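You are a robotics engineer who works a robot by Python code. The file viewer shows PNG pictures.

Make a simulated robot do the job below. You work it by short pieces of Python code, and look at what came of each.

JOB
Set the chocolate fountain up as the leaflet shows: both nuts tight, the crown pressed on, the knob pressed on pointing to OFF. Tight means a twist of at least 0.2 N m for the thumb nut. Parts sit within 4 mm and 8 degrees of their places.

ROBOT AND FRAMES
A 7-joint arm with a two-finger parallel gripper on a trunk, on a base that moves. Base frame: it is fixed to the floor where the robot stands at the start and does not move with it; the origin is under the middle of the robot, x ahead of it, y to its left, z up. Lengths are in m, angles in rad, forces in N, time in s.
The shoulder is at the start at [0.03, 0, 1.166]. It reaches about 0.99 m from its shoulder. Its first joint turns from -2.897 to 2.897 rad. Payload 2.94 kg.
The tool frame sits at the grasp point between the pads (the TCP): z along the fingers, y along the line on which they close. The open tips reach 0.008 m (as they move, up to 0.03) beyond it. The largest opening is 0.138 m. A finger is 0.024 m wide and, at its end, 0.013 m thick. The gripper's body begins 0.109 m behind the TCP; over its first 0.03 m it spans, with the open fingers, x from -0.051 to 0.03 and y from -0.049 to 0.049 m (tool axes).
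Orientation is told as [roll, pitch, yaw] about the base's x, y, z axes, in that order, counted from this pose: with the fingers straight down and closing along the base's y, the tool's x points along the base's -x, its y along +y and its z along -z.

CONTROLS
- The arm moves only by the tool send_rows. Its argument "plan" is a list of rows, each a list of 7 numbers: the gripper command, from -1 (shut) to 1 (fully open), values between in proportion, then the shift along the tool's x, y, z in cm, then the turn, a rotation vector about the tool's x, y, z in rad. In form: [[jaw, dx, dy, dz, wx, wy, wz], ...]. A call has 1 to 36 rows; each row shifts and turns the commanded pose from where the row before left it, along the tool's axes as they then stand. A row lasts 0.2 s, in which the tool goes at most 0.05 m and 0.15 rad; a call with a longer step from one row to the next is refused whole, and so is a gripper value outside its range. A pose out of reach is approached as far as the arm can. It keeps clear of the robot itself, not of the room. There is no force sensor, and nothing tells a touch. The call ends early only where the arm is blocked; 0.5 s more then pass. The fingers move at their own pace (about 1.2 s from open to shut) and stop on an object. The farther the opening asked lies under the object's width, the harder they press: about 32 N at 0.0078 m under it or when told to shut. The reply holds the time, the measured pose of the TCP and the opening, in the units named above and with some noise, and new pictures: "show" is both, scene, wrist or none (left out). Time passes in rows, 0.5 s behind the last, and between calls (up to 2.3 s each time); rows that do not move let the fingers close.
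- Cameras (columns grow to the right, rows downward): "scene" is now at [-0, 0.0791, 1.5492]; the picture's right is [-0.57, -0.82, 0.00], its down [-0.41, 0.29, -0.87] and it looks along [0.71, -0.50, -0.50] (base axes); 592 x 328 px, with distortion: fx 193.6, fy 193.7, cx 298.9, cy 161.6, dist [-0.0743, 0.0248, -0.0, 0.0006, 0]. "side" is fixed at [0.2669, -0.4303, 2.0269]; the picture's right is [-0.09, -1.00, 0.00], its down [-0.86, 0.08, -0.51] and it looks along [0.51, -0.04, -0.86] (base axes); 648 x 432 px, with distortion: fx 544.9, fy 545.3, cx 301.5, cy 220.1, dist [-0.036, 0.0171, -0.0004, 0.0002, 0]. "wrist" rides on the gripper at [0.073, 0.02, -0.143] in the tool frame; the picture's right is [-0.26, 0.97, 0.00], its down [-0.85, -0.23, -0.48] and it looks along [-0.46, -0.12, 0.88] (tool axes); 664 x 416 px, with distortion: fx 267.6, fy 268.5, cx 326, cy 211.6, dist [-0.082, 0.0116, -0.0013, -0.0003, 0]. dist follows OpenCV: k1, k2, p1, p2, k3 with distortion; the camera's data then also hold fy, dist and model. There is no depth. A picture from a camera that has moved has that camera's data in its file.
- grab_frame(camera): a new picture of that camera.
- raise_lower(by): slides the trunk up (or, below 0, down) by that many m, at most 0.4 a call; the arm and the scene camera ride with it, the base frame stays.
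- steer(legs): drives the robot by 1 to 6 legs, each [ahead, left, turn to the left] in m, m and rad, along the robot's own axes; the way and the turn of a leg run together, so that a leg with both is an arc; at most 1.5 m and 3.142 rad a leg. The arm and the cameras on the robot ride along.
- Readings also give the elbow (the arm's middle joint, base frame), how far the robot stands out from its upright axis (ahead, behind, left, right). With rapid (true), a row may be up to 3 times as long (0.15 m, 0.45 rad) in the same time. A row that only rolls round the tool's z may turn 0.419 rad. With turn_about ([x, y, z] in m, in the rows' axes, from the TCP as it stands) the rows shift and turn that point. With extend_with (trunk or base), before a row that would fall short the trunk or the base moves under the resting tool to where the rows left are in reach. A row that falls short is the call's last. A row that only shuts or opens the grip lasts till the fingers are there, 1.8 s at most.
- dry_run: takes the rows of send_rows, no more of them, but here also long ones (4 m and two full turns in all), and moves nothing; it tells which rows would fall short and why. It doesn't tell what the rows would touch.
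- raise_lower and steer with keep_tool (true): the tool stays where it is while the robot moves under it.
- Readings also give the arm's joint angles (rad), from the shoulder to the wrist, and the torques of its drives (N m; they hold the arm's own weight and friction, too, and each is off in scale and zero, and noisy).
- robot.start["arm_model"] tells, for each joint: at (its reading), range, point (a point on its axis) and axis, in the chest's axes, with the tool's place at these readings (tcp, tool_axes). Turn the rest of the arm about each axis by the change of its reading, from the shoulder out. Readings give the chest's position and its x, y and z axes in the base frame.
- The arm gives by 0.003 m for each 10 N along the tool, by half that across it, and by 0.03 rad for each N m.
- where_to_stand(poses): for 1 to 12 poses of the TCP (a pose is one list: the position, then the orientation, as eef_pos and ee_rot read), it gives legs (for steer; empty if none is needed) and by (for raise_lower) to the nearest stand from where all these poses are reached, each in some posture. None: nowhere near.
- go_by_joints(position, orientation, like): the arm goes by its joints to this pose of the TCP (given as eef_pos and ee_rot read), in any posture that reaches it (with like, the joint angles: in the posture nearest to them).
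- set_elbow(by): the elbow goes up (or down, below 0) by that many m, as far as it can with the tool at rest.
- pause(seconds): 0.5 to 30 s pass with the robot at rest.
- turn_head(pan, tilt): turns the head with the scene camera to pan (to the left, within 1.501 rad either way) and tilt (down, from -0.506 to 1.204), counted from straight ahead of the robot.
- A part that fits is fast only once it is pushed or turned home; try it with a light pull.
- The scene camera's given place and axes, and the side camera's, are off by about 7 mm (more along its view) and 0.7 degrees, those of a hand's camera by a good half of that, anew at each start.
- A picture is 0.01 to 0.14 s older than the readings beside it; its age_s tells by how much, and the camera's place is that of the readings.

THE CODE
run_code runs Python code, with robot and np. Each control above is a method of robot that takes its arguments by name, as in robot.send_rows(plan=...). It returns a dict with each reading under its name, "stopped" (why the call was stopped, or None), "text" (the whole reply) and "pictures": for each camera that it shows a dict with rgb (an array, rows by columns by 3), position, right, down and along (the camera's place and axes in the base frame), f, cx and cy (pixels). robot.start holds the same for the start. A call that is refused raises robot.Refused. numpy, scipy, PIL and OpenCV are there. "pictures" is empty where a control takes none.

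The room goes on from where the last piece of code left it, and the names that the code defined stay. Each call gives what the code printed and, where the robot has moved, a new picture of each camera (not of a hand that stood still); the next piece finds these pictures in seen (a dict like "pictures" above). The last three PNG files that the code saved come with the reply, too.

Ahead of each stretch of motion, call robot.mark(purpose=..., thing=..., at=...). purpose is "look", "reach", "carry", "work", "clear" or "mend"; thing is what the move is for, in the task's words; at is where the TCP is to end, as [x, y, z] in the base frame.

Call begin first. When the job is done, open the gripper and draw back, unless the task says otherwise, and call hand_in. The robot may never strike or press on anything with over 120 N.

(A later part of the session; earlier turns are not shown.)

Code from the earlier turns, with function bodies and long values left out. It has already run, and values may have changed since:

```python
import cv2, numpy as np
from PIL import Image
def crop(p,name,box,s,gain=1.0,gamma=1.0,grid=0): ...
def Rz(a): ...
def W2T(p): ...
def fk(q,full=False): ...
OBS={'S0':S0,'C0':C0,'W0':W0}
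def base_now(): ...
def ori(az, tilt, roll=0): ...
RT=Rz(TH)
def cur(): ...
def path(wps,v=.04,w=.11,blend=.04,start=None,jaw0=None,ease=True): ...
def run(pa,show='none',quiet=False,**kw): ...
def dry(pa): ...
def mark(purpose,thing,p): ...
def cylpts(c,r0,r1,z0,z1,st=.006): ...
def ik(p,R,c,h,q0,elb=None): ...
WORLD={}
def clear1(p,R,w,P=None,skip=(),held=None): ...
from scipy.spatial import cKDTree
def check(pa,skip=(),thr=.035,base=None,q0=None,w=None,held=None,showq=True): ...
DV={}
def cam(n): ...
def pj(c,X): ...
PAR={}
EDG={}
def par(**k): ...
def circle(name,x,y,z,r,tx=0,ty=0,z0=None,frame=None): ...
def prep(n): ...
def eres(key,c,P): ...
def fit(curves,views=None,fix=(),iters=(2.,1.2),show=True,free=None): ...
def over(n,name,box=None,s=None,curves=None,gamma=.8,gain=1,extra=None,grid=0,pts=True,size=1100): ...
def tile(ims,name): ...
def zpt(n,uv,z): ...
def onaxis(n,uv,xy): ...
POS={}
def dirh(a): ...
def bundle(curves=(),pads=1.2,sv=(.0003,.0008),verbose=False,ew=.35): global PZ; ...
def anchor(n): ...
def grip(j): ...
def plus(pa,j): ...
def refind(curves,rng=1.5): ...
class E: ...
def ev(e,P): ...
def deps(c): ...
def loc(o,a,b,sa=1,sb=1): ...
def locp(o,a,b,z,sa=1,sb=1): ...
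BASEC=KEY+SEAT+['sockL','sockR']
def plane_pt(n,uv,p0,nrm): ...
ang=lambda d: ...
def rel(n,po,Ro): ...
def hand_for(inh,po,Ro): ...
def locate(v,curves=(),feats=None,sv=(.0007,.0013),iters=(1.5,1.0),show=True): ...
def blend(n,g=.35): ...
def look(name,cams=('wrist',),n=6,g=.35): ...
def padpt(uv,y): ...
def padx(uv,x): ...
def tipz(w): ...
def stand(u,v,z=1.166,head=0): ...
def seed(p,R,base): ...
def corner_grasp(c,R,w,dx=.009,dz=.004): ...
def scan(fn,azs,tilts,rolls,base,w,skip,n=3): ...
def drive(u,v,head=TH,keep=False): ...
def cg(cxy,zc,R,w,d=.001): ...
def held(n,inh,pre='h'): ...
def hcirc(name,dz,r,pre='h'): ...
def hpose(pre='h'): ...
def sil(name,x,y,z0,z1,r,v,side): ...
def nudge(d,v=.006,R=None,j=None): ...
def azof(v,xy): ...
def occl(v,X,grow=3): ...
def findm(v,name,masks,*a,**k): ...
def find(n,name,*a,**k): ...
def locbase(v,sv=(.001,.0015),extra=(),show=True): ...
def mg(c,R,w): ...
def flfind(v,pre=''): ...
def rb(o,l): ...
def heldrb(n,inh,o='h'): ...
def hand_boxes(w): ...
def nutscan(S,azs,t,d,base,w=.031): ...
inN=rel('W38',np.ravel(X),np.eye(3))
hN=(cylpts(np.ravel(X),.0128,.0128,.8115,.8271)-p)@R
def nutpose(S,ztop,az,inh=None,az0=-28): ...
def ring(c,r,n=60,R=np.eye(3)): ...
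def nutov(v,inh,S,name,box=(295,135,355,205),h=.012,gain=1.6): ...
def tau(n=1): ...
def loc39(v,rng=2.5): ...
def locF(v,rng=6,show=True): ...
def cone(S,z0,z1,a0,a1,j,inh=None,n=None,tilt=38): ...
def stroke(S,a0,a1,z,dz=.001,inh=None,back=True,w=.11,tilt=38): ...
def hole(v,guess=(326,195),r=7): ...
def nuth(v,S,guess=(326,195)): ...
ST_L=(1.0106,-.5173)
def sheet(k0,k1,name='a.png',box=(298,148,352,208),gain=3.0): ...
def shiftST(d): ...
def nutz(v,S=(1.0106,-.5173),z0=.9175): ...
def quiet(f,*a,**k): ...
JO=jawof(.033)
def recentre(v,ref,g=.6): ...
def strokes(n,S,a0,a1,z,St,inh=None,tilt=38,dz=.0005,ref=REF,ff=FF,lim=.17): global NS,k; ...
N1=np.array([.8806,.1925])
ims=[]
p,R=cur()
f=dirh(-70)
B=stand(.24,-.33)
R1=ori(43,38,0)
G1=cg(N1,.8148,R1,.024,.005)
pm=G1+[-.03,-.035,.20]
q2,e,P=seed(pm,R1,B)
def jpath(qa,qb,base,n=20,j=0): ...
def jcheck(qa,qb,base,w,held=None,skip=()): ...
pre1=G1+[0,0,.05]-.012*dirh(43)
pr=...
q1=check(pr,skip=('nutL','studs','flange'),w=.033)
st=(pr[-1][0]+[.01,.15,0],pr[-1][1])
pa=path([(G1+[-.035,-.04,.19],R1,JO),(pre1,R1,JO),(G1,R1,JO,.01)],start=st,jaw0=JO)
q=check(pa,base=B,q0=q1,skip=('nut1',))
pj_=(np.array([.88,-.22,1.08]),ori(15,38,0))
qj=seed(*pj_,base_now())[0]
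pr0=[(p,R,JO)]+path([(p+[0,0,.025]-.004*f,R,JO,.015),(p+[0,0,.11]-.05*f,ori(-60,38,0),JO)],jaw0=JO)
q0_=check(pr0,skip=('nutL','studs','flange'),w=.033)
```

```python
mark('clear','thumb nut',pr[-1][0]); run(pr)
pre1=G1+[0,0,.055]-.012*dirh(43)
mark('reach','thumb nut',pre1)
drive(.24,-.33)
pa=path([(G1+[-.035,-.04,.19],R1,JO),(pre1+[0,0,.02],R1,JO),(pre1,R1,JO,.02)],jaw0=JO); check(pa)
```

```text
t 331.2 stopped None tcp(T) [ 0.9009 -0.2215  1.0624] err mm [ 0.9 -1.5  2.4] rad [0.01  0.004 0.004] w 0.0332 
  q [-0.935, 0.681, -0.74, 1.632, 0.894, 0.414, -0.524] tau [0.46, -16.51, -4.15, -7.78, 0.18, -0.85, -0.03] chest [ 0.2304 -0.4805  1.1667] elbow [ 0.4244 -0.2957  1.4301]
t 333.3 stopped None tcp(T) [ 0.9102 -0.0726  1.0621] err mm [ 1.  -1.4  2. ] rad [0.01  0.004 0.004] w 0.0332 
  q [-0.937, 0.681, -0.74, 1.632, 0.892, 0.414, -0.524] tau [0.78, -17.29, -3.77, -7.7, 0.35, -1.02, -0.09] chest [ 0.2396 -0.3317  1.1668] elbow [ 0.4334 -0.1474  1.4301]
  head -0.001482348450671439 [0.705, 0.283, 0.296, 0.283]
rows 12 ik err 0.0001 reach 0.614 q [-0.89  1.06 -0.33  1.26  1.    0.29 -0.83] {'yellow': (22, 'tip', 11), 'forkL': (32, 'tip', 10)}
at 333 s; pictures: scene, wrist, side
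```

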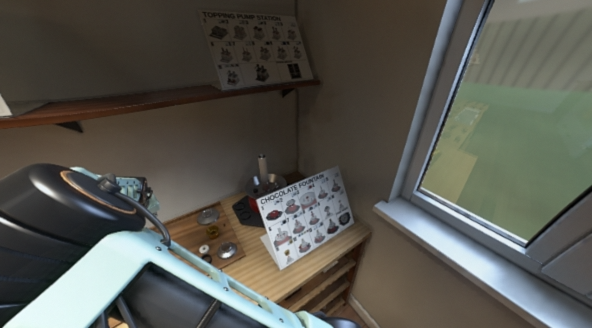

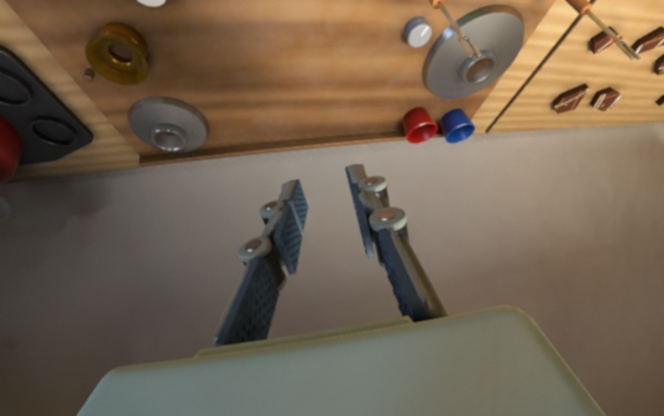

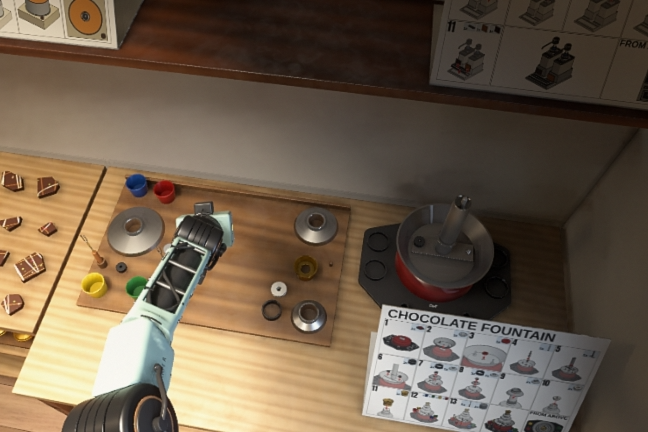

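```python
look('90',g=.5)
pa=path([(G1+[-.035,-.04,.19],R1,JO),(pre1+[0,0,.02],R1,JO),(pre1,R1,JO,.02)],jaw0=JO)
run(pa); look('91',g=0)
for nme in ['yellow','green','red','blue','t1','knob','ring1','forkL','forkR']: print(nme,POS[nme])
ex=[ring(np.r_[N1,.8271],.0127,40),ring(np.r_[POS['yellow'][:2],.851],.028),ring(np.r_[POS['green'][:2],.851],.028),ring(np.r_[POS['t1'][:2],.841],.0235),ring(np.r_[POS['forkL'][:2],.837],.01,30),ring(np.r_[POS['red'][:2],.851],.028),ring(np.r_[POS['blue'][:2],.851],.028),ring(np.r_[POS['knob'][:2],.828],.015),ring(np.r_[POS['forkR'][:2],.837],.01,30)]
over('W91','a.png',box=(0,0,664,330),s=2,curves=[],extra=ex);
```

```text
W90 tool [ 0.9079 -0.0726  1.0634] tool-cmd [-1.3 -1.3  3.3] [10.5  4.4  2.5]
t 336.1 stopped None tcp(T) [0.8617 0.1757 0.902 ] err mm [-0.2  0.6  1.7] rad [ 0.002 -0.     0.002] w 0.0332 
  q [-0.881, 1.058, -0.319, 1.264, 1.007, 0.283, -0.84] tau [0.79, -23.21, -1.84, -7.49, 0.34, -0.83, -0.13] chest [ 0.2394 -0.3296  1.1668] elbow [ 0.4875 -0.0835  1.3164]
W91 tool [0.8598 0.1763 0.9013] tool-cmd [-2.1  1.3  1. ] [ 0.7 -0.1  0.3]
yellow [0.8221 0.2357 0.851 ]
green [0.8294 0.1256 0.851 ]
red [1.105  0.1419 0.851 ]
blue [1.1166 0.2229 0.851 ]
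t1 [0.9914 0.1926 0.84  ]
knob [0.946  0.0867 0.828 ]
ring1 [0.8147 0.0398 0.829 ]
forkL [0.8849 0.2464 0.813 ]
forkR [0.8833 0.0656 0.813 ]
at 336 s; pictures: scene, wrist, side, a.png
```

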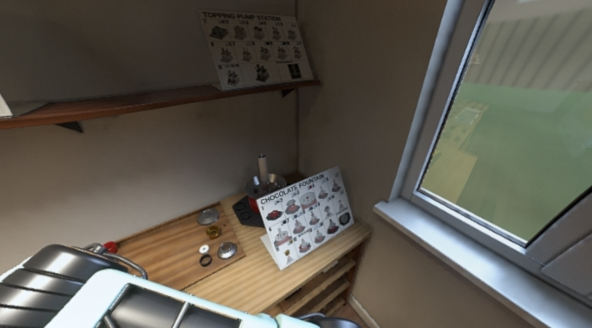

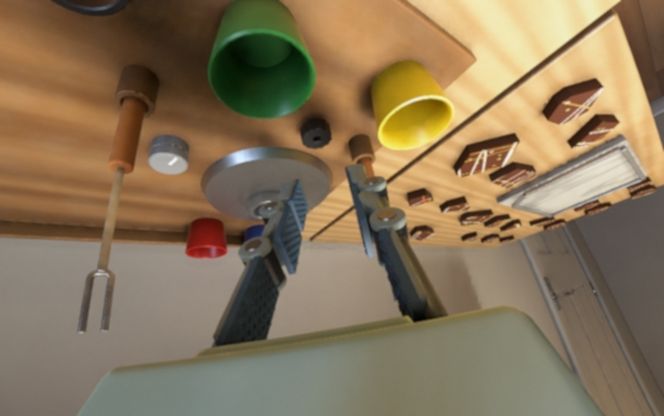

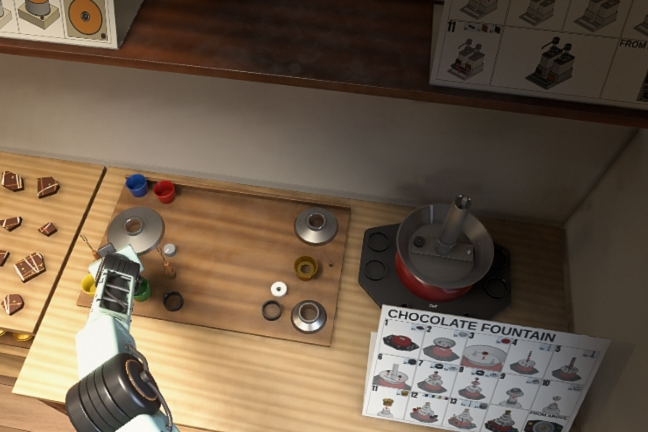

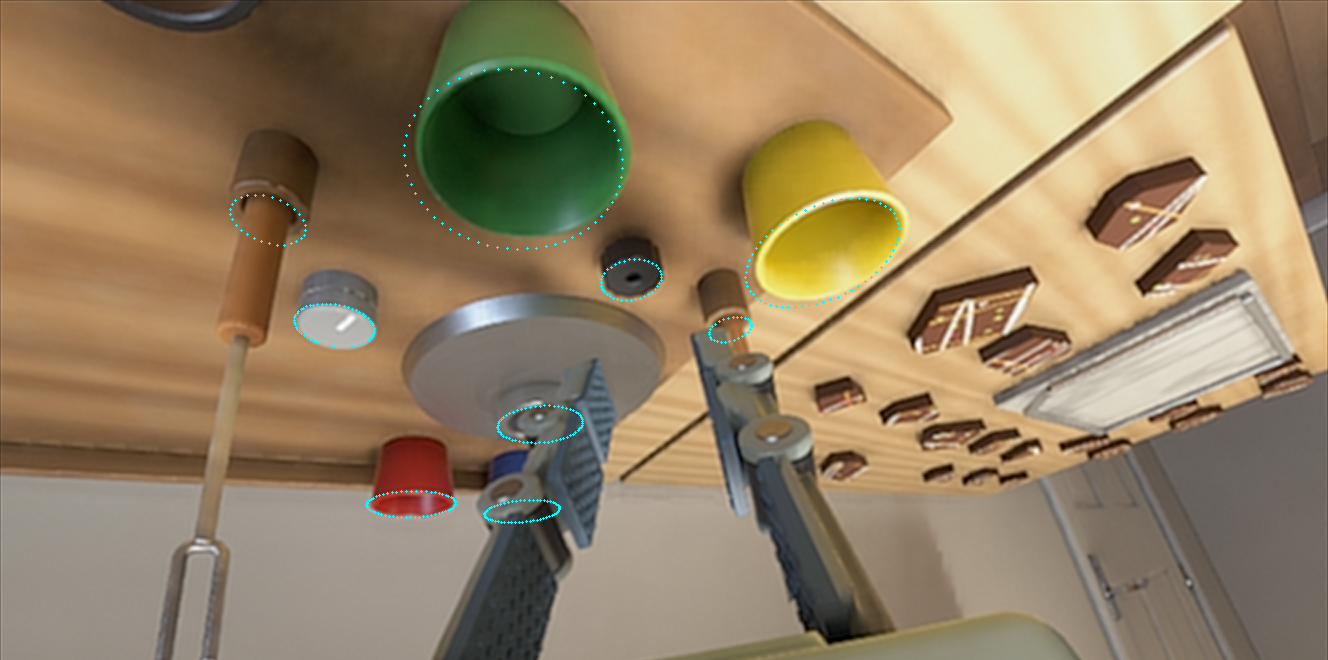

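```python
def faraz(v,xy): 
    c=cam(v)['position']; return np.arctan2(xy[1]-c[1],xy[0]-c[0])/2/np.pi
def inview(v,X,m=10):
    uv=np.ravel(pj(cam(v),np.atleast_2d(X))); H,W=OBS[v]['rgbf'].shape[:2]; return m<uv[0]<W-m and m<uv[1]<H-m
par(cupz=(.849,.004),cupr=(.0275,.002))
for nme in ['yellow','green','red','blue']:
    par(**{nme+'x':(POS[nme][0],.004),nme+'y':(POS[nme][1],.004)}); circle(nme+'rim',nme+'x',nme+'y','cupz','cupr')
    for v in ['W91','W90','W27','W28','W14','W15','S0','S36']:
        if nme=='blue' and v=='W91': continue
        if inview(v,POS[nme]):
            a=faraz(v,POS[nme]); find(v,nme+'rim',3.5 if v[0]=='W' else 2,arc=(a-.22,a+.22),pol=0,thr=5,step=1.)
            if len(EDG[(v,nme+'rim')]['d'])<6: del EDG[(v,nme+'rim')]
CUPS=[n_+'rim' for n_ in ['yellow','green','red','blue']]
fit(CUPS)
tile([over('W91',None,box=(170,0,470,270),s=3,curves=CUPS),over('W90',None,box=(390,90,490,180),s=9,curves=CUPS)],'a.png')
crop({'rgbf':prep('W91')},'b.png',(295,112,337,156),20,1.8,.7,5);
```

```text
bluex 1116.7(0.2)  bluey 222.5(0.1)  cupr 26.3(0.1)  cupz 851.2(0.1)  greenx 825.3(0.1)  greeny 127.0(0.1)  redx 1106.2(0.2)  redy 142.7(0.2)  yellowx 819.0(0.1)  yellowy 235.1(0.2)
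    W91/yellowrim:83,0.56 W27/yellowrim:68,0.52 S0/yellowrim:29,0.82 S36/yellowrim:29,0.71 W91/greenrim:119,0.36 W27/greenrim:63,0.46 W28/greenrim:95,0.28 S0/greenrim:29,0.37 S36/greenrim:29,0.30 W91/redrim:37,0.55 W90/redrim:33,0.58 W27/redrim:30,0.22 W28/redrim:34,0.26 W14/redrim:47,0.13 W15/redrim:45,0.67 S0/redrim:21,0.39 S36/redrim:21,0.47 W90/bluerim:33,0.57 W27/bluerim:31,0.22 W28/bluerim:35,0.37 W14/bluerim:56,0.14 W15/bluerim:64,0.58 S0/bluerim:25,0.13 S36/bluerim:25,0.12
at 336 s; pictures: a.png, b.png
```

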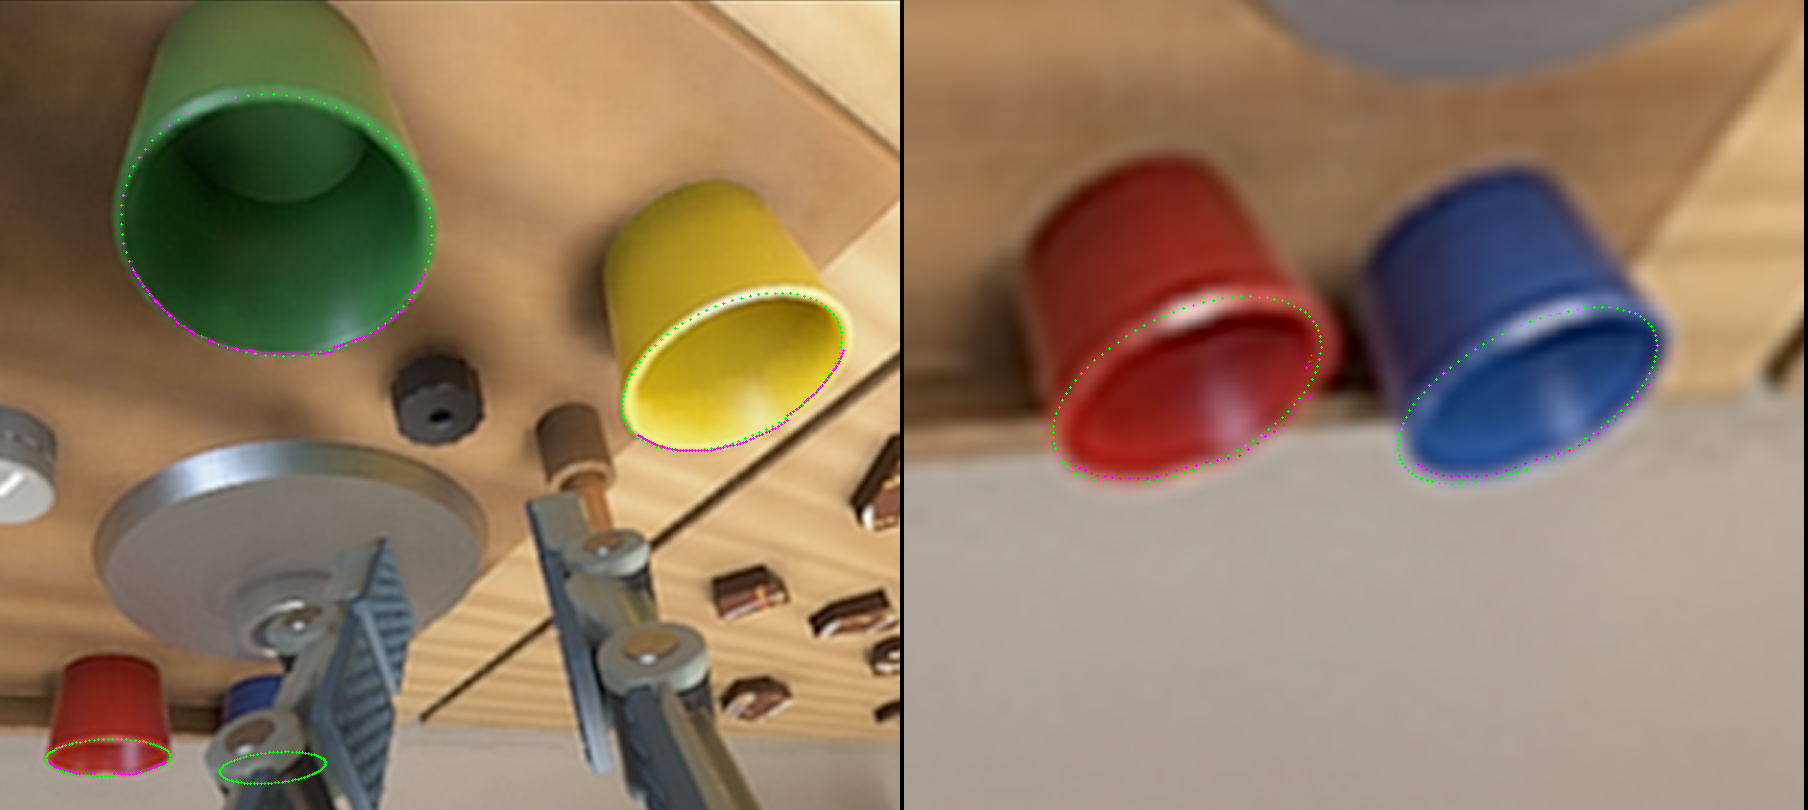

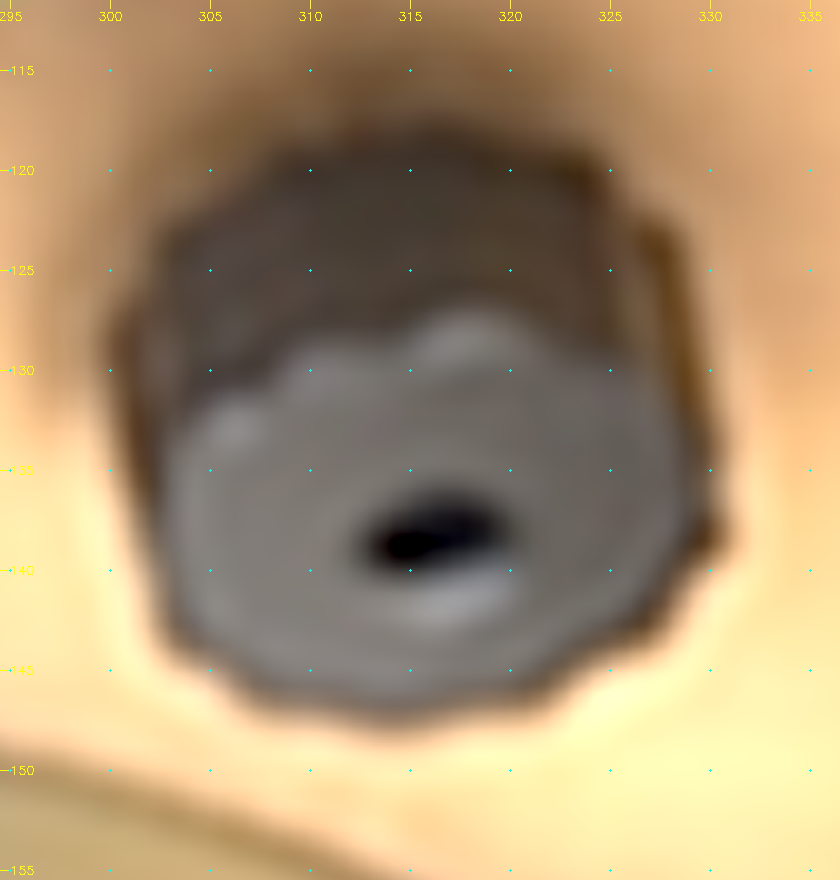

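```python
for nme in ['yellow','green','red','blue']:
    POS[nme]=np.array([PAR[nme+'x'],PAR[nme+'y'],.851]); WORLD[nme]=cylpts(POS[nme],.022,.0275,.812,.851)
X=np.ravel(zpt('W91',(316.3,138.1),.8271)); print(X)
blend('W91',.6)
G1=cg(X[:2],.8148,R1,.024,.005)
pa=path([(G1+[0,0,.015]-.002*dirh(43),R1,JO,.02),(G1,R1,JO,.008)],jaw0=JO); check(pa,skip=('nut1',),thr=.02)
mark('reach','thumb nut',G1)
run(pa); look('92',g=0)
over('W92','a.png',box=(270,140,380,230),curves=[],extra=[ring(np.r_[X[:2],.8271],.0127,40)],grid=5);
```

```text
[0.8783 0.1921 0.8271]
rows 6 ik err 0.0002 reach 0.630 q [-0.84  1.19 -0.27  1.17  1.03  0.24 -0.87] {'tray': (3, 'tip', 5), 'yellow': (9, 'k1', 5), 'table': (14, 'tip', 5), 'forkL': (17, 'tip', 5), 'green': (18, 'tip', 5), 't1': (19, 'tip', 5)}
t 337.7 stopped None tcp(T) [0.8686 0.1828 0.8469] err mm [ 0.3 -0.   1.6] rad [0.001 0.001 0.005] w 0.0332 
  q [-0.836, 1.185, -0.257, 1.164, 1.011, 0.232, -0.862] tau [0.79, -23.52, -1.42, -7.49, 0.23, -0.8, -0.09] chest [ 0.2394 -0.3297  1.1668] elbow [ 0.5071 -0.0804  1.2727]
W92 tool [0.8681 0.1826 0.8468] tool-cmd [-0.2 -0.3  1.5] [ 1.1 -1.8  2.1]
at 338 s; pictures: scene, wrist, side, a.png
```

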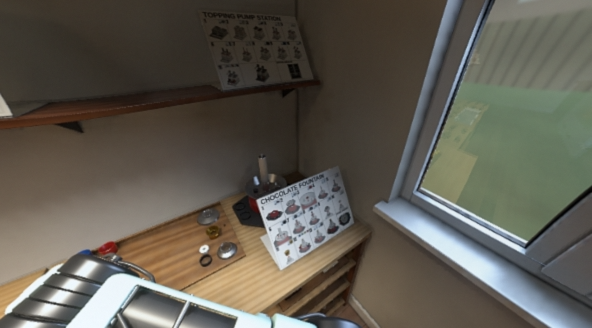

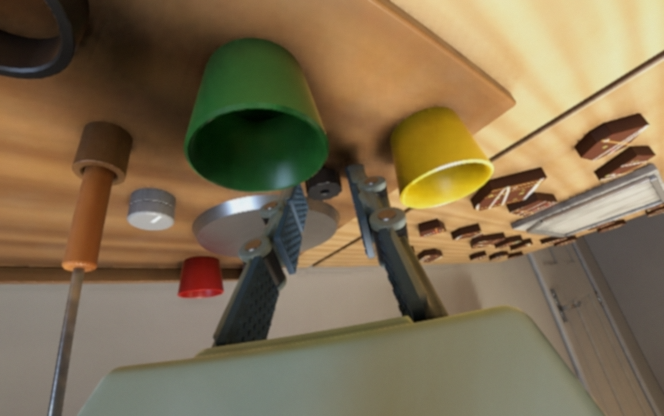

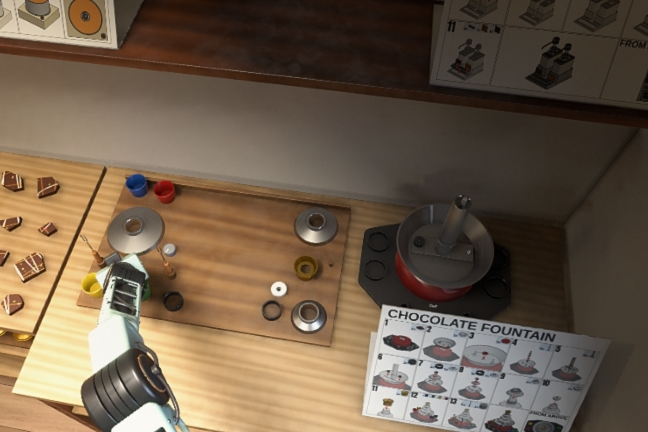

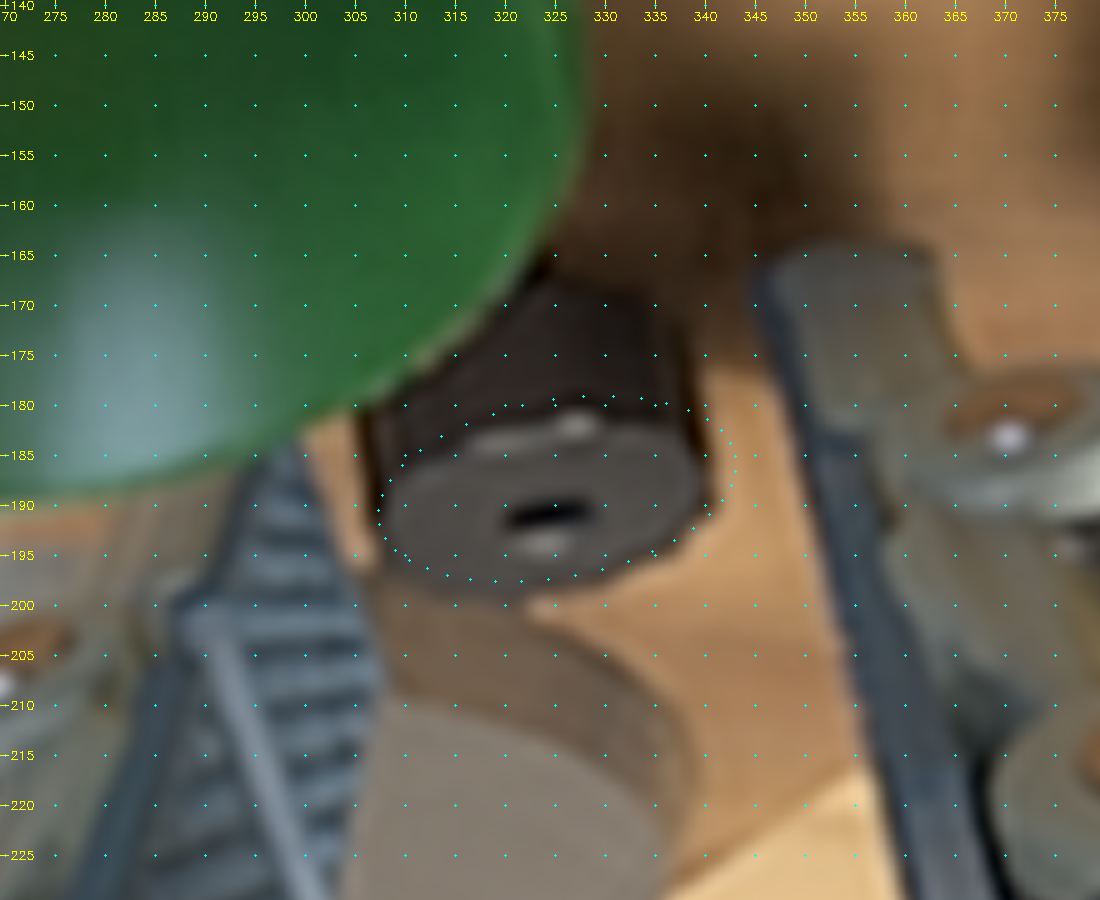

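```python
run(grip(-1)); look('93',g=0)
for v in ['W84','W85','W86','W87','W88','W89']:
    if (v,'Brim') not in EDG: quiet(locF,v,show=False)
def bright(v,g,r=4):
    im=cv2.GaussianBlur(prep(v).mean(2),(0,0),.8); x0,y0=int(round(g[0])),int(round(g[1])); sub=im[y0-r:y0+r+1,x0-r:x0+r+1]
    w=np.clip(sub-(sub.min()+.5*(sub.max()-sub.min())),0,None); yy,xx=np.mgrid[:2*r+1,:2*r+1]
    return np.array([(w*xx).sum()/w.sum()+x0-r,(w*yy).sum()/w.sum()+y0-r])
par(qx=(1.0106,.004),qy=(-.5173,.004),qz=(.9175,.004),qr=(.0124,.0003))
fit(['qtop','qbot'],views=['W60','W61','W62','W63','W64','W65','W66'],free=['qx','qy','qz'],iters=(2.,))
ims=[]
SRg=np.array([1.0092,-.6334])
for v in ['W39','W40','W41','W63','W64','W31','W32','W33']:
    uv=np.ravel(pj(cam(v),np.array([[*SRg,.907]]))); print(v,uv.round(),v in DV)
    if not(15<uv[0]<640 and 20<uv[1]<390): continue
    b=(int(uv[0])-13,int(uv[1])-17,int(uv[0])+13,int(uv[1])+17); ims.append(over(v,None,box=b,s=12,curves=[],extra=[ring(np.r_[SRg,.915],.003,20),ring(np.r_[SRg,.8985],.003,20)],gamma=.8,gain=1.5))
while len(ims)%4: ims.append(ims[0]*0)
Image.fromarray(np.vstack([np.hstack(ims[i:i+4]) for i in range(0,len(ims),4)])).save('b.png')
tile([crop({'rgbf':prep(v)},None,(298,160,352,208),11,2.2,.7,5) for v in ['W38','W93']],'a.png')
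```

```text
t 338.5 stopped None tcp(T) [0.8686 0.1829 0.8469] err mm [0.2 0.1 1.6] rad [0.001 0.001 0.005] w 0.0261 
  q [-0.836, 1.185, -0.257, 1.164, 1.011, 0.232, -0.862] tau [0.5, -23.57, -1.56, -7.49, 0.2, -0.73, -0.11] chest [ 0.2394 -0.3297  1.1668] elbow [ 0.5071 -0.0804  1.2727]
W93 tool [0.8681 0.1826 0.8468] tool-cmd [-0.2 -0.3  1.6] [ 1.3 -1.9  2.1]
qx 1013.1(0.1)  qy -517.4(0.2)  qz 917.5(0.1)
    W60/qtop:31,0.30 W60/qbot:44,0.38 W61/qtop:31,0.35 W61/qbot:44,0.42 W62/qtop:30,0.13 W62/qbot:42,0.69 W63/qtop:31,0.15 W63/qbot:43,0.40 W64/qtop:31,0.13 W64/qbot:43,0.52 W65/qtop:31,0.43 W65/qbot:43,0.87 W66/qtop:31,0.21 W66/qbot:43,0.67
W39 [199. 204.] True
W40 [197. 210.] True
W41 [197. 211.] True
W63 [199. 222.] True
W64 [220. 228.] True
W31 [225. -30.] False
W32 [227.  -5.] False
W33 [231.  66.] False
at 339 s; pictures: scene, wrist, side, b.png, a.png
```

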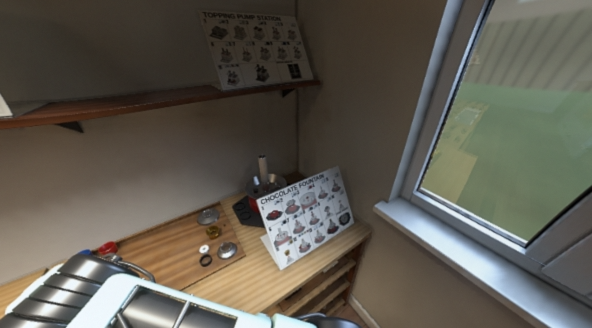

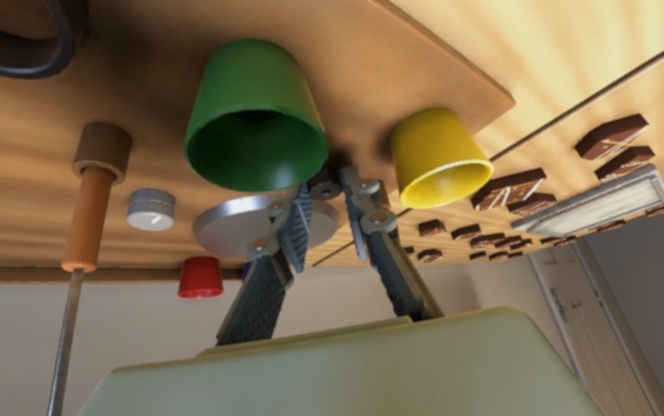

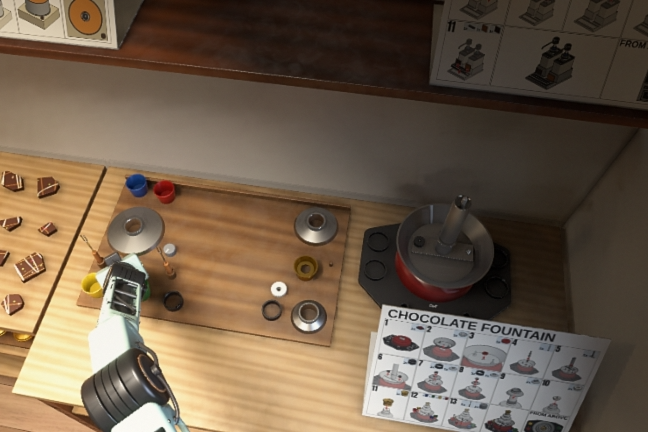

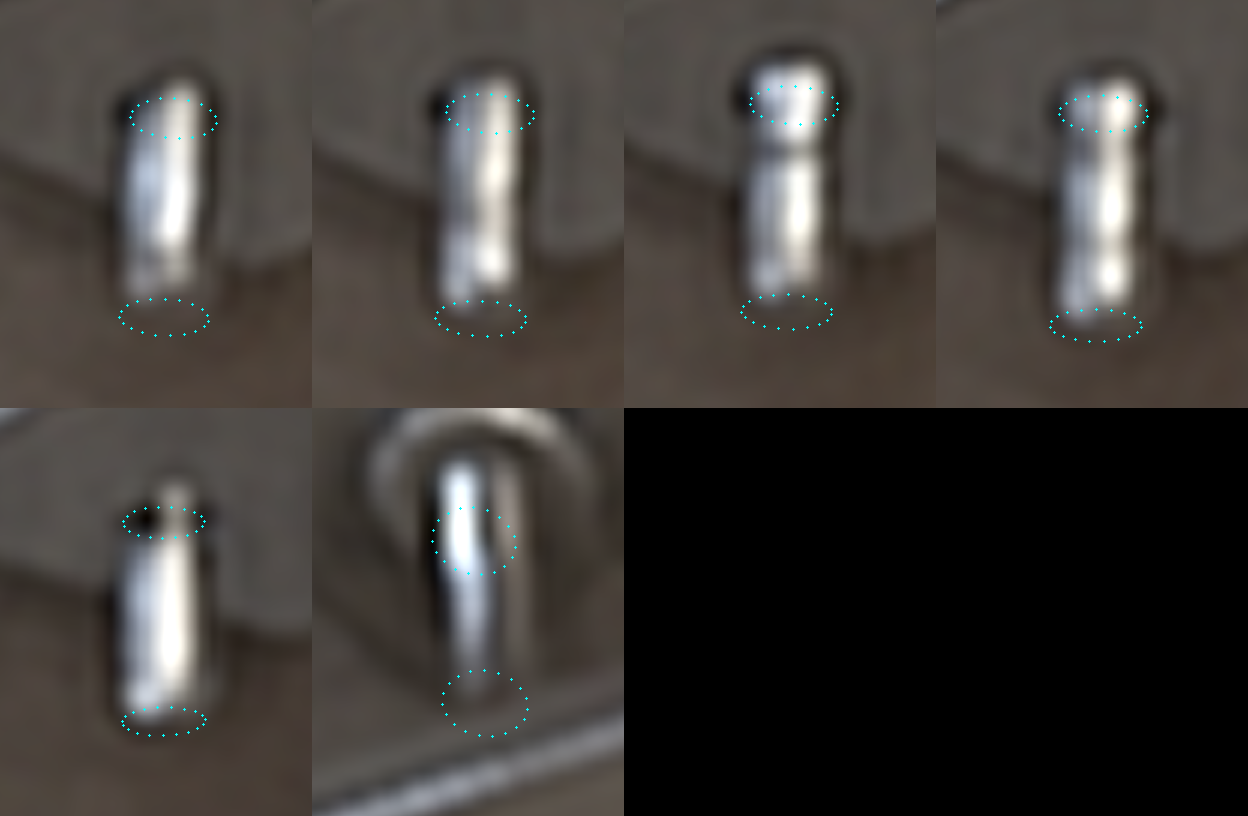

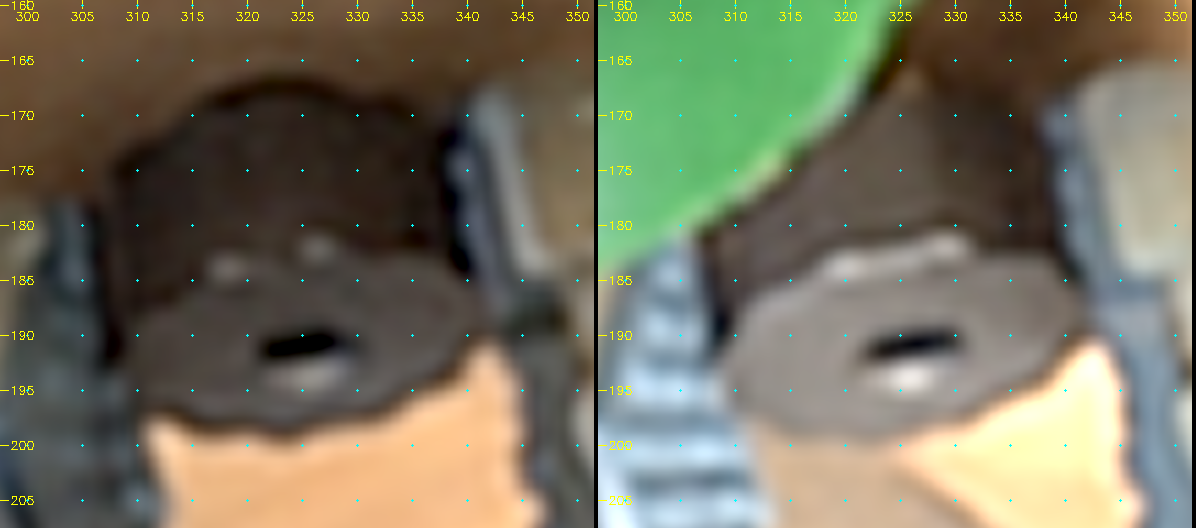

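```python
inN2=(inN[0]+[0,.0007,0],inN[1]); WORLD.pop('nut1',None)
SR=np.array([1.0092,-.6334])
p,R=cur()
pc=np.array([.885,-.31,1.10]); Rc=ori(35,38,0)
pa1=path([(p+[0,0,.04]-.004*dirh(43),R,-1,.015),(p+[-.02,-.03,.19],R,-1),((.865,0.0,1.08),ori(38,38,0),-1),(pc,Rc,-1)],v=.04)
q1=check(pa1,w=.026,held=hN,thr=.04)
B=stand(.243,-.58)
pH,RH=nutpose(SR,.915+.016+.006,62,inN2)
st=(pc+[.003,-.25,0],Rc)
sw=[(pc+[.003*s,-.25*s,0],Rc,-1) for s in np.linspace(0,1,8)]
for s,x in zip(np.linspace(0,1,8),sw):
    qq,e,P=ik(x[0],x[1],*stand(.24+.003*s,-.33-.25*s),q1); cl=clear1(x[0],x[1],.026,P); kk=min(cl,key=lambda a:cl[a][0]); print(kk,round(cl[kk][0]*1e3),cl[kk][1],end=' | ')
pa2=path([((.955,-.665,1.04),ori(56,38,0),-1),(pH+[-.003,-.008,.02],RH,-1),(pH,RH,-1,.012)],start=st,jaw0=-1,v=.035)
print(); check(pa2,base=B,q0=q1,w=.026,held=hN,thr=.05)
```

```text
rows 21 ik err 0.0002 reach 0.629 q [-0.22  0.45 -0.48  1.76  1.06  0.76 -1.51] {'tray': (4, 'held', 0), 'yellow': (13, 'k1', 0), 'table': (15, 'held', 0), 'forkL': (19, 'tip', 0), 'green': (20, 'k1', 0), 't1': (24, 'tip', 0)}
leaflet 92 cam | leaflet 84 cam | leaflet 84 cam | leaflet 84 cam | leaflet 82 k1 | leaflet 83 k1 | tube 78 tip | tube 67 tip | 
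rows 10 ik err 0.0001 reach 0.685 q [ 0.19  1.21 -0.36  0.76  1.06  1.27 -1.77] {'studs': (10, 'held', 9), 'tube': (17, 'tip', 9), 'flange': (23, 'held', 9), 'bowl': (30, 'tip', 9), 'sealF': (45, 'held', 9)}
at 339 s; pictures: none, as the robot has not moved
```

```python
mark('carry','thumb nut',pH)
run(pa1); drive(.243,-.58); look('94',g=.4)
pa2=path([((.955,-.665,1.04),ori(56,38,0),-1),(pH+[-.003,-.008,.02],RH,-1),(pH+[0,0,.003],RH,-1,.012)],jaw0=-1,v=.035)
check(pa2,w=.026,held=hN,thr=.05); print(dry(pa2))
run(pa2); look('95',g=0); LASTV=['W39']; locF('W95')
nutov('W95',inN2,SR,'a.png',gain=2);
over('W95','b.png',box=(100,0,560,300),curves=['Brim']+BASEC,gamma=.6,gain=1.2);
```

```text
t 343.1 stopped None tcp(T) [ 0.8862 -0.3122  1.1007] err mm [ 1.2 -2.2  0.7] rad [0.006 0.005 0.006] w 0.0261 
  q [-0.209, 0.459, -0.476, 1.74, 1.063, 0.778, -1.51] tau [-0.01, -15.85, -1.49, -7.81, 0.79, -0.1, -0.06] chest [ 0.2391 -0.33    1.1653] elbow [ 0.4578 -0.308   1.4783]
t 346.1 stopped None tcp(T) [ 0.8913 -0.5614  1.1018] err mm [ 2.1 -0.2  0.5] rad [0.007 0.003 0.009] w 0.0261 
  q [-0.209, 0.459, -0.476, 1.74, 1.063, 0.777, -1.51] tau [0.81, -15.78, -1.16, -8.05, 0.89, 0.06, -0.1] chest [ 0.2432 -0.5801  1.1666] elbow [ 0.4589 -0.5573  1.4767]
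  head -0.0030346066589283516 [0.684, 0.283, 0.283, 0.283]
W94 tool [ 0.8895 -0.5613  1.1007] tool-cmd [ 0.3 -0.1 -0.6] [4.5 5.8 5.7]
rows 10 ik err 0.0002 reach 0.685 q [ 0.19  1.21 -0.36  0.76  1.06  1.27 -1.77] {'studs': (13, 'held', 9), 'tube': (17, 'tip', 9), 'flange': (26, 'held', 9), 'bowl': (32, 'tip', 9), 'sealF': (47, 'held', 9)}
every row is in reach
t 348.5 stopped None tcp(T) [ 1.0027 -0.6457  0.9547] err mm [ 0.7  1.1 -3.9] rad [ 0.002  0.002 -0.   ] w 0.0261 
  q [0.204, 1.215, -0.318, 0.745, 1.019, 1.262, -1.752] tau [0.27, -24.1, -0.14, -7.63, 1.13, 0.15, -0.14] chest [ 0.2433 -0.5803  1.1666] elbow [ 0.6115 -0.6607  1.2645]
W95 tool [ 1.0015 -0.6454  0.9555] tool-cmd [-0.5  1.3 -3.2] [2.8 1.9 1.2]
W95 dv [-0.2 -1.4  2.6 -4.1 -0.4  0.7] Brim:78,0.28 seatRB:94,0.28 sockL:8,0.35
  score 94 tool [ 1.0012 -0.6471  0.9576] tool-cmd [-0.7 -0.3 -1.1] [-1.4  1.5  1.9]
W95 nut top [ 1.0084 -0.6337  0.9389] off mm [-0.8 -0.3] tilt 0.31
at 348 s; pictures: scene, wrist, side, a.png, b.png
```

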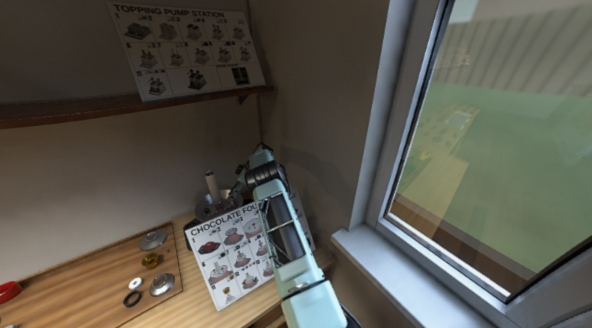

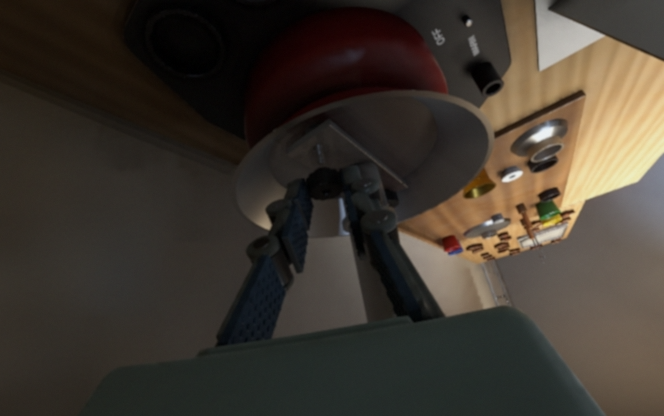

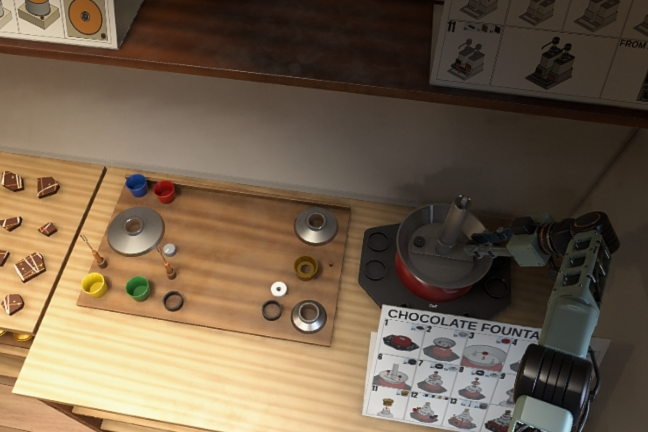

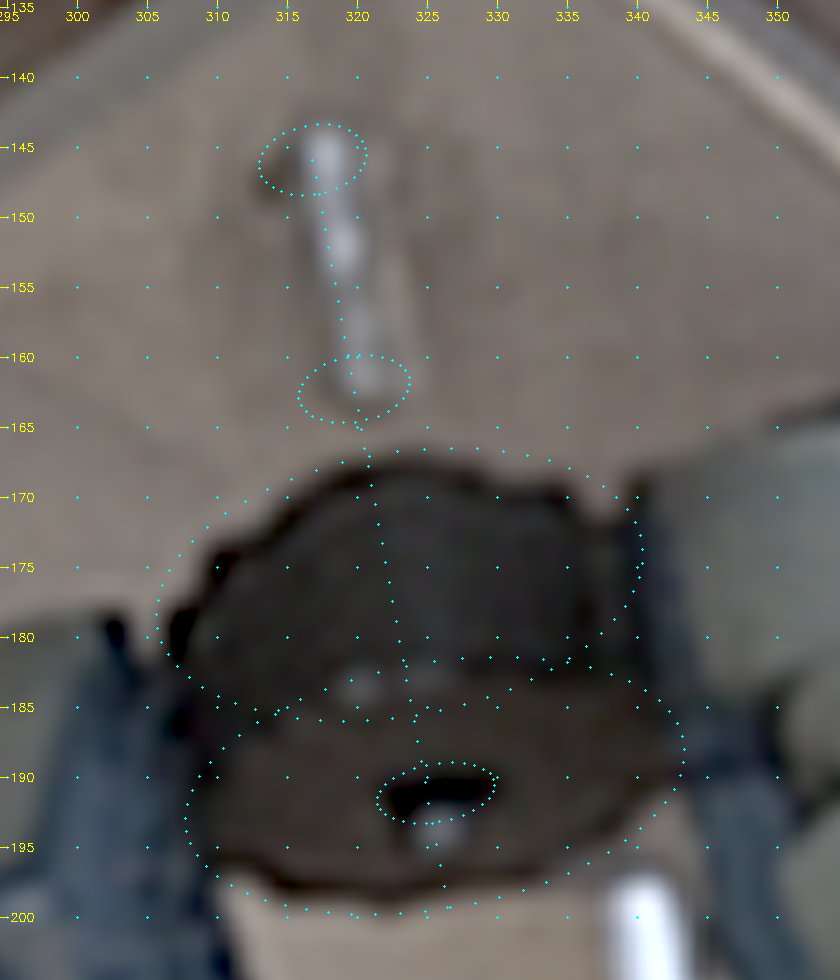

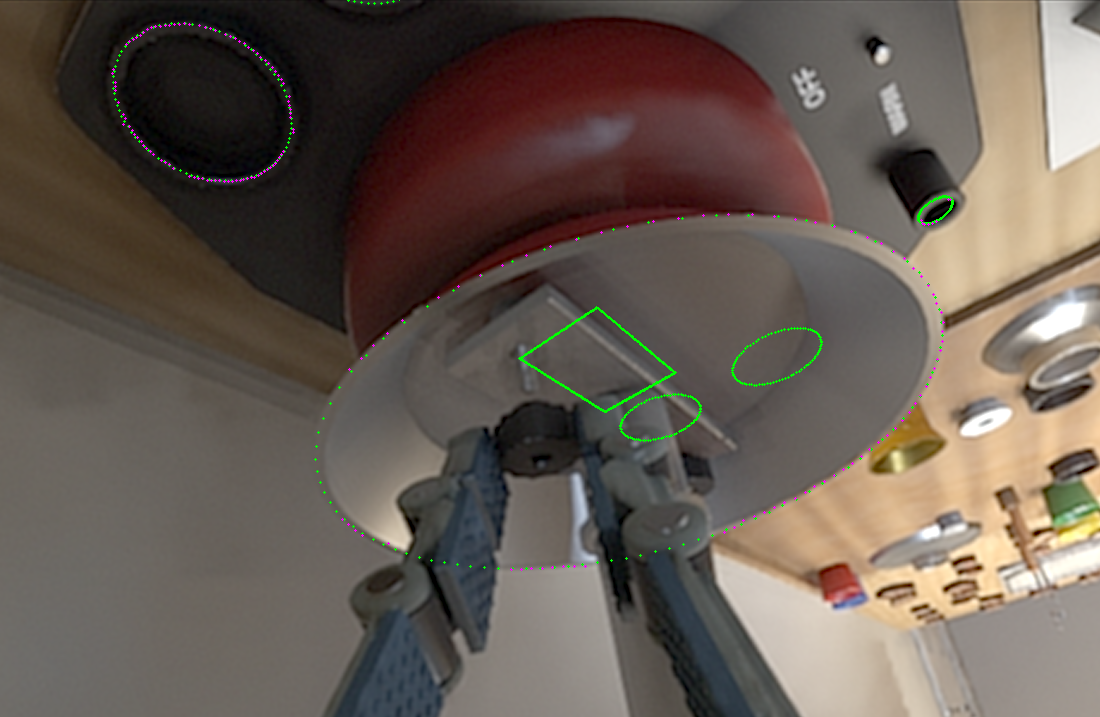

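```python
p,R=cur(); print(p+R@inN2[0])
run(path([(p+[.0005,.0016,-.004],R,-1,.004),(p+[.0005,.0016,-.0140],R,-1,.003)])); look('96',g=0); locF('W96')
nutov('W96',inN2,(1.0084,-.633),'a.png',gain=2);
```

```text
[ 1.0092 -0.6334  0.94  ]
t 349.9 stopped None tcp(T) [ 1.0031 -0.6453  0.9489] err mm [ 0.6 -0.1  4.3] rad [ 0.005 -0.005  0.001] w 0.0261 
  q [0.206, 1.227, -0.309, 0.745, 1.023, 1.25, -1.765] tau [0.49, -17.44, -0.62, -5.04, -0.05, -0.41, -0.14] chest [ 0.2424 -0.5792  1.1672] elbow [ 0.6138 -0.6614  1.2559]
W96 tool [ 1.0013 -0.6452  0.9495] tool-cmd [-1.2 -0.1  4.9] [ 2.9 -4.2 -0.4]
W96 dv [-0.2 -0.4  0.1 -1.4 -1.9  0.4] Brim:78,0.24 seatRF:13,0.25 seatRB:101,0.50 sockL:6,0.74
  score 89 tool [ 1.0012 -0.6457  0.9496] tool-cmd [-1.3 -0.6  5. ] [ 1.5 -6.1  0. ]
W96 nut top [ 1.0085 -0.6323  0.931 ] off mm [0.1 0.7] tilt 0.48
at 350 s; pictures: scene, wrist, side, a.png
```

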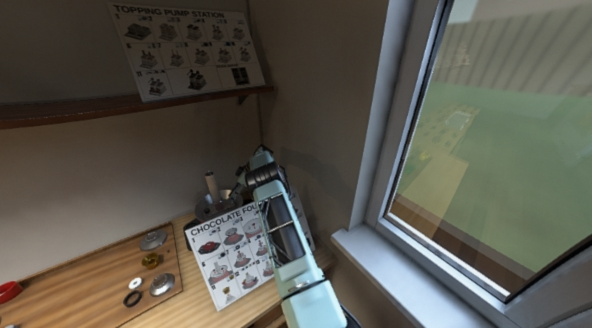

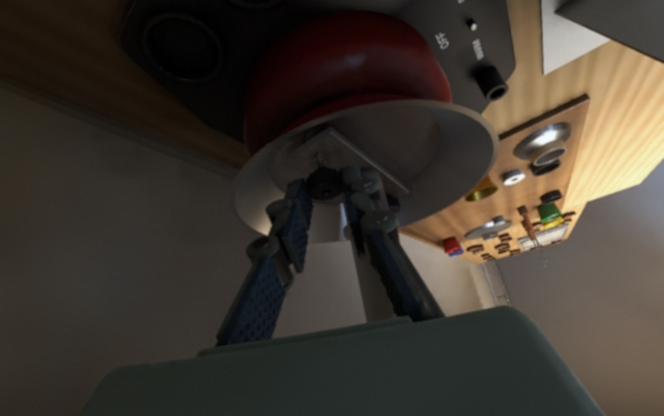

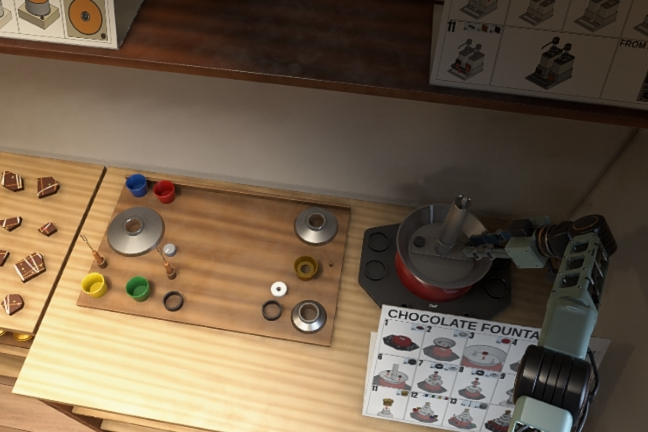

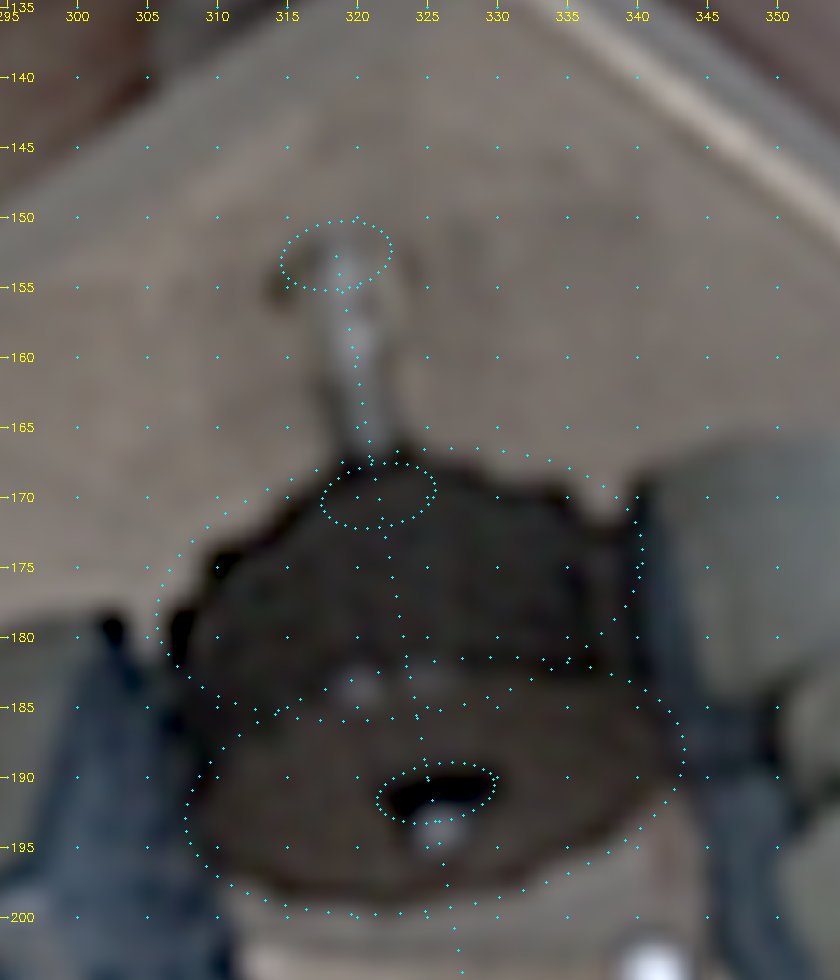

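```python
def cone2(S0,S1,z0,z1,a0,a1,j,inh,tilt=38):
    n=max(2,int(abs(a1-a0)/4)); out=[]
    for s in np.linspace(0,1,n+1)[1:]:
        R=ori(a0+s*(a1-a0),tilt,0); out.append((np.r_[np.array(S0)*(1-s)+np.array(S1)*s,z0+s*(z1-z0)]-R@inh[0],R,j))
    return out
p1,R1_=nutpose((1.0092,-.6324),.9275,62,inN2)
pa=path([(p1,R1_,-1,.004)]+cone2((1.0092,-.6324),(1.0080,-.6334),.9275,.9262,62,10,-1,inN2),w=.10)
check(pa,skip=('studs',),w=.026,thr=.015); print(dry(pa))
mark('work','thumb nut',pa[-1][0])
run(pa); look('97',g=0); locF('W97')
nutov('W97',inN2,(1.0084,-.6332),'a.png',gain=2);
```

```text
rows 12 ik err 0.0001 reach 0.684 q [-0.09  0.87 -0.36  1.52  1.36  0.42 -1.42] {'tube': (9, 'tip', 11)}
every row is in reach
t 352.6 stopped None tcp(T) [ 0.994  -0.6358  0.9425] err mm [ 1.   0.1 -2.3] rad [ 0.003 -0.002  0.003] w 0.0261 
  q [-0.108, 0.881, -0.387, 1.517, 1.395, 0.438, -1.442] tau [0.22, -20.66, -1.77, -6.95, 0.33, 0.38, -0.04] chest [ 0.2417 -0.5789  1.1668] elbow [ 0.572  -0.5584  1.3708]
W97 tool [ 0.994  -0.6346  0.9439] tool-cmd [ 1.   1.3 -0.9] [ 0.8 -2.7  0.1]
W97 dv [-2.3 -0.4 -0.8 -1.  -1.9  2.1] Brim:82,0.15 seatLF:20,0.10 seatRF:64,0.52 seatRB:69,0.26
  score 129 tool [ 0.9918 -0.6348  0.9434] tool-cmd [-1.2  1.1 -1.5] [-0.1 -4.6  2.2]
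W97 nut top [ 1.0069 -0.6322  0.9248] off mm [-1.5  1. ] tilt 0.53
at 353 s; pictures: scene, wrist, side, a.png
```

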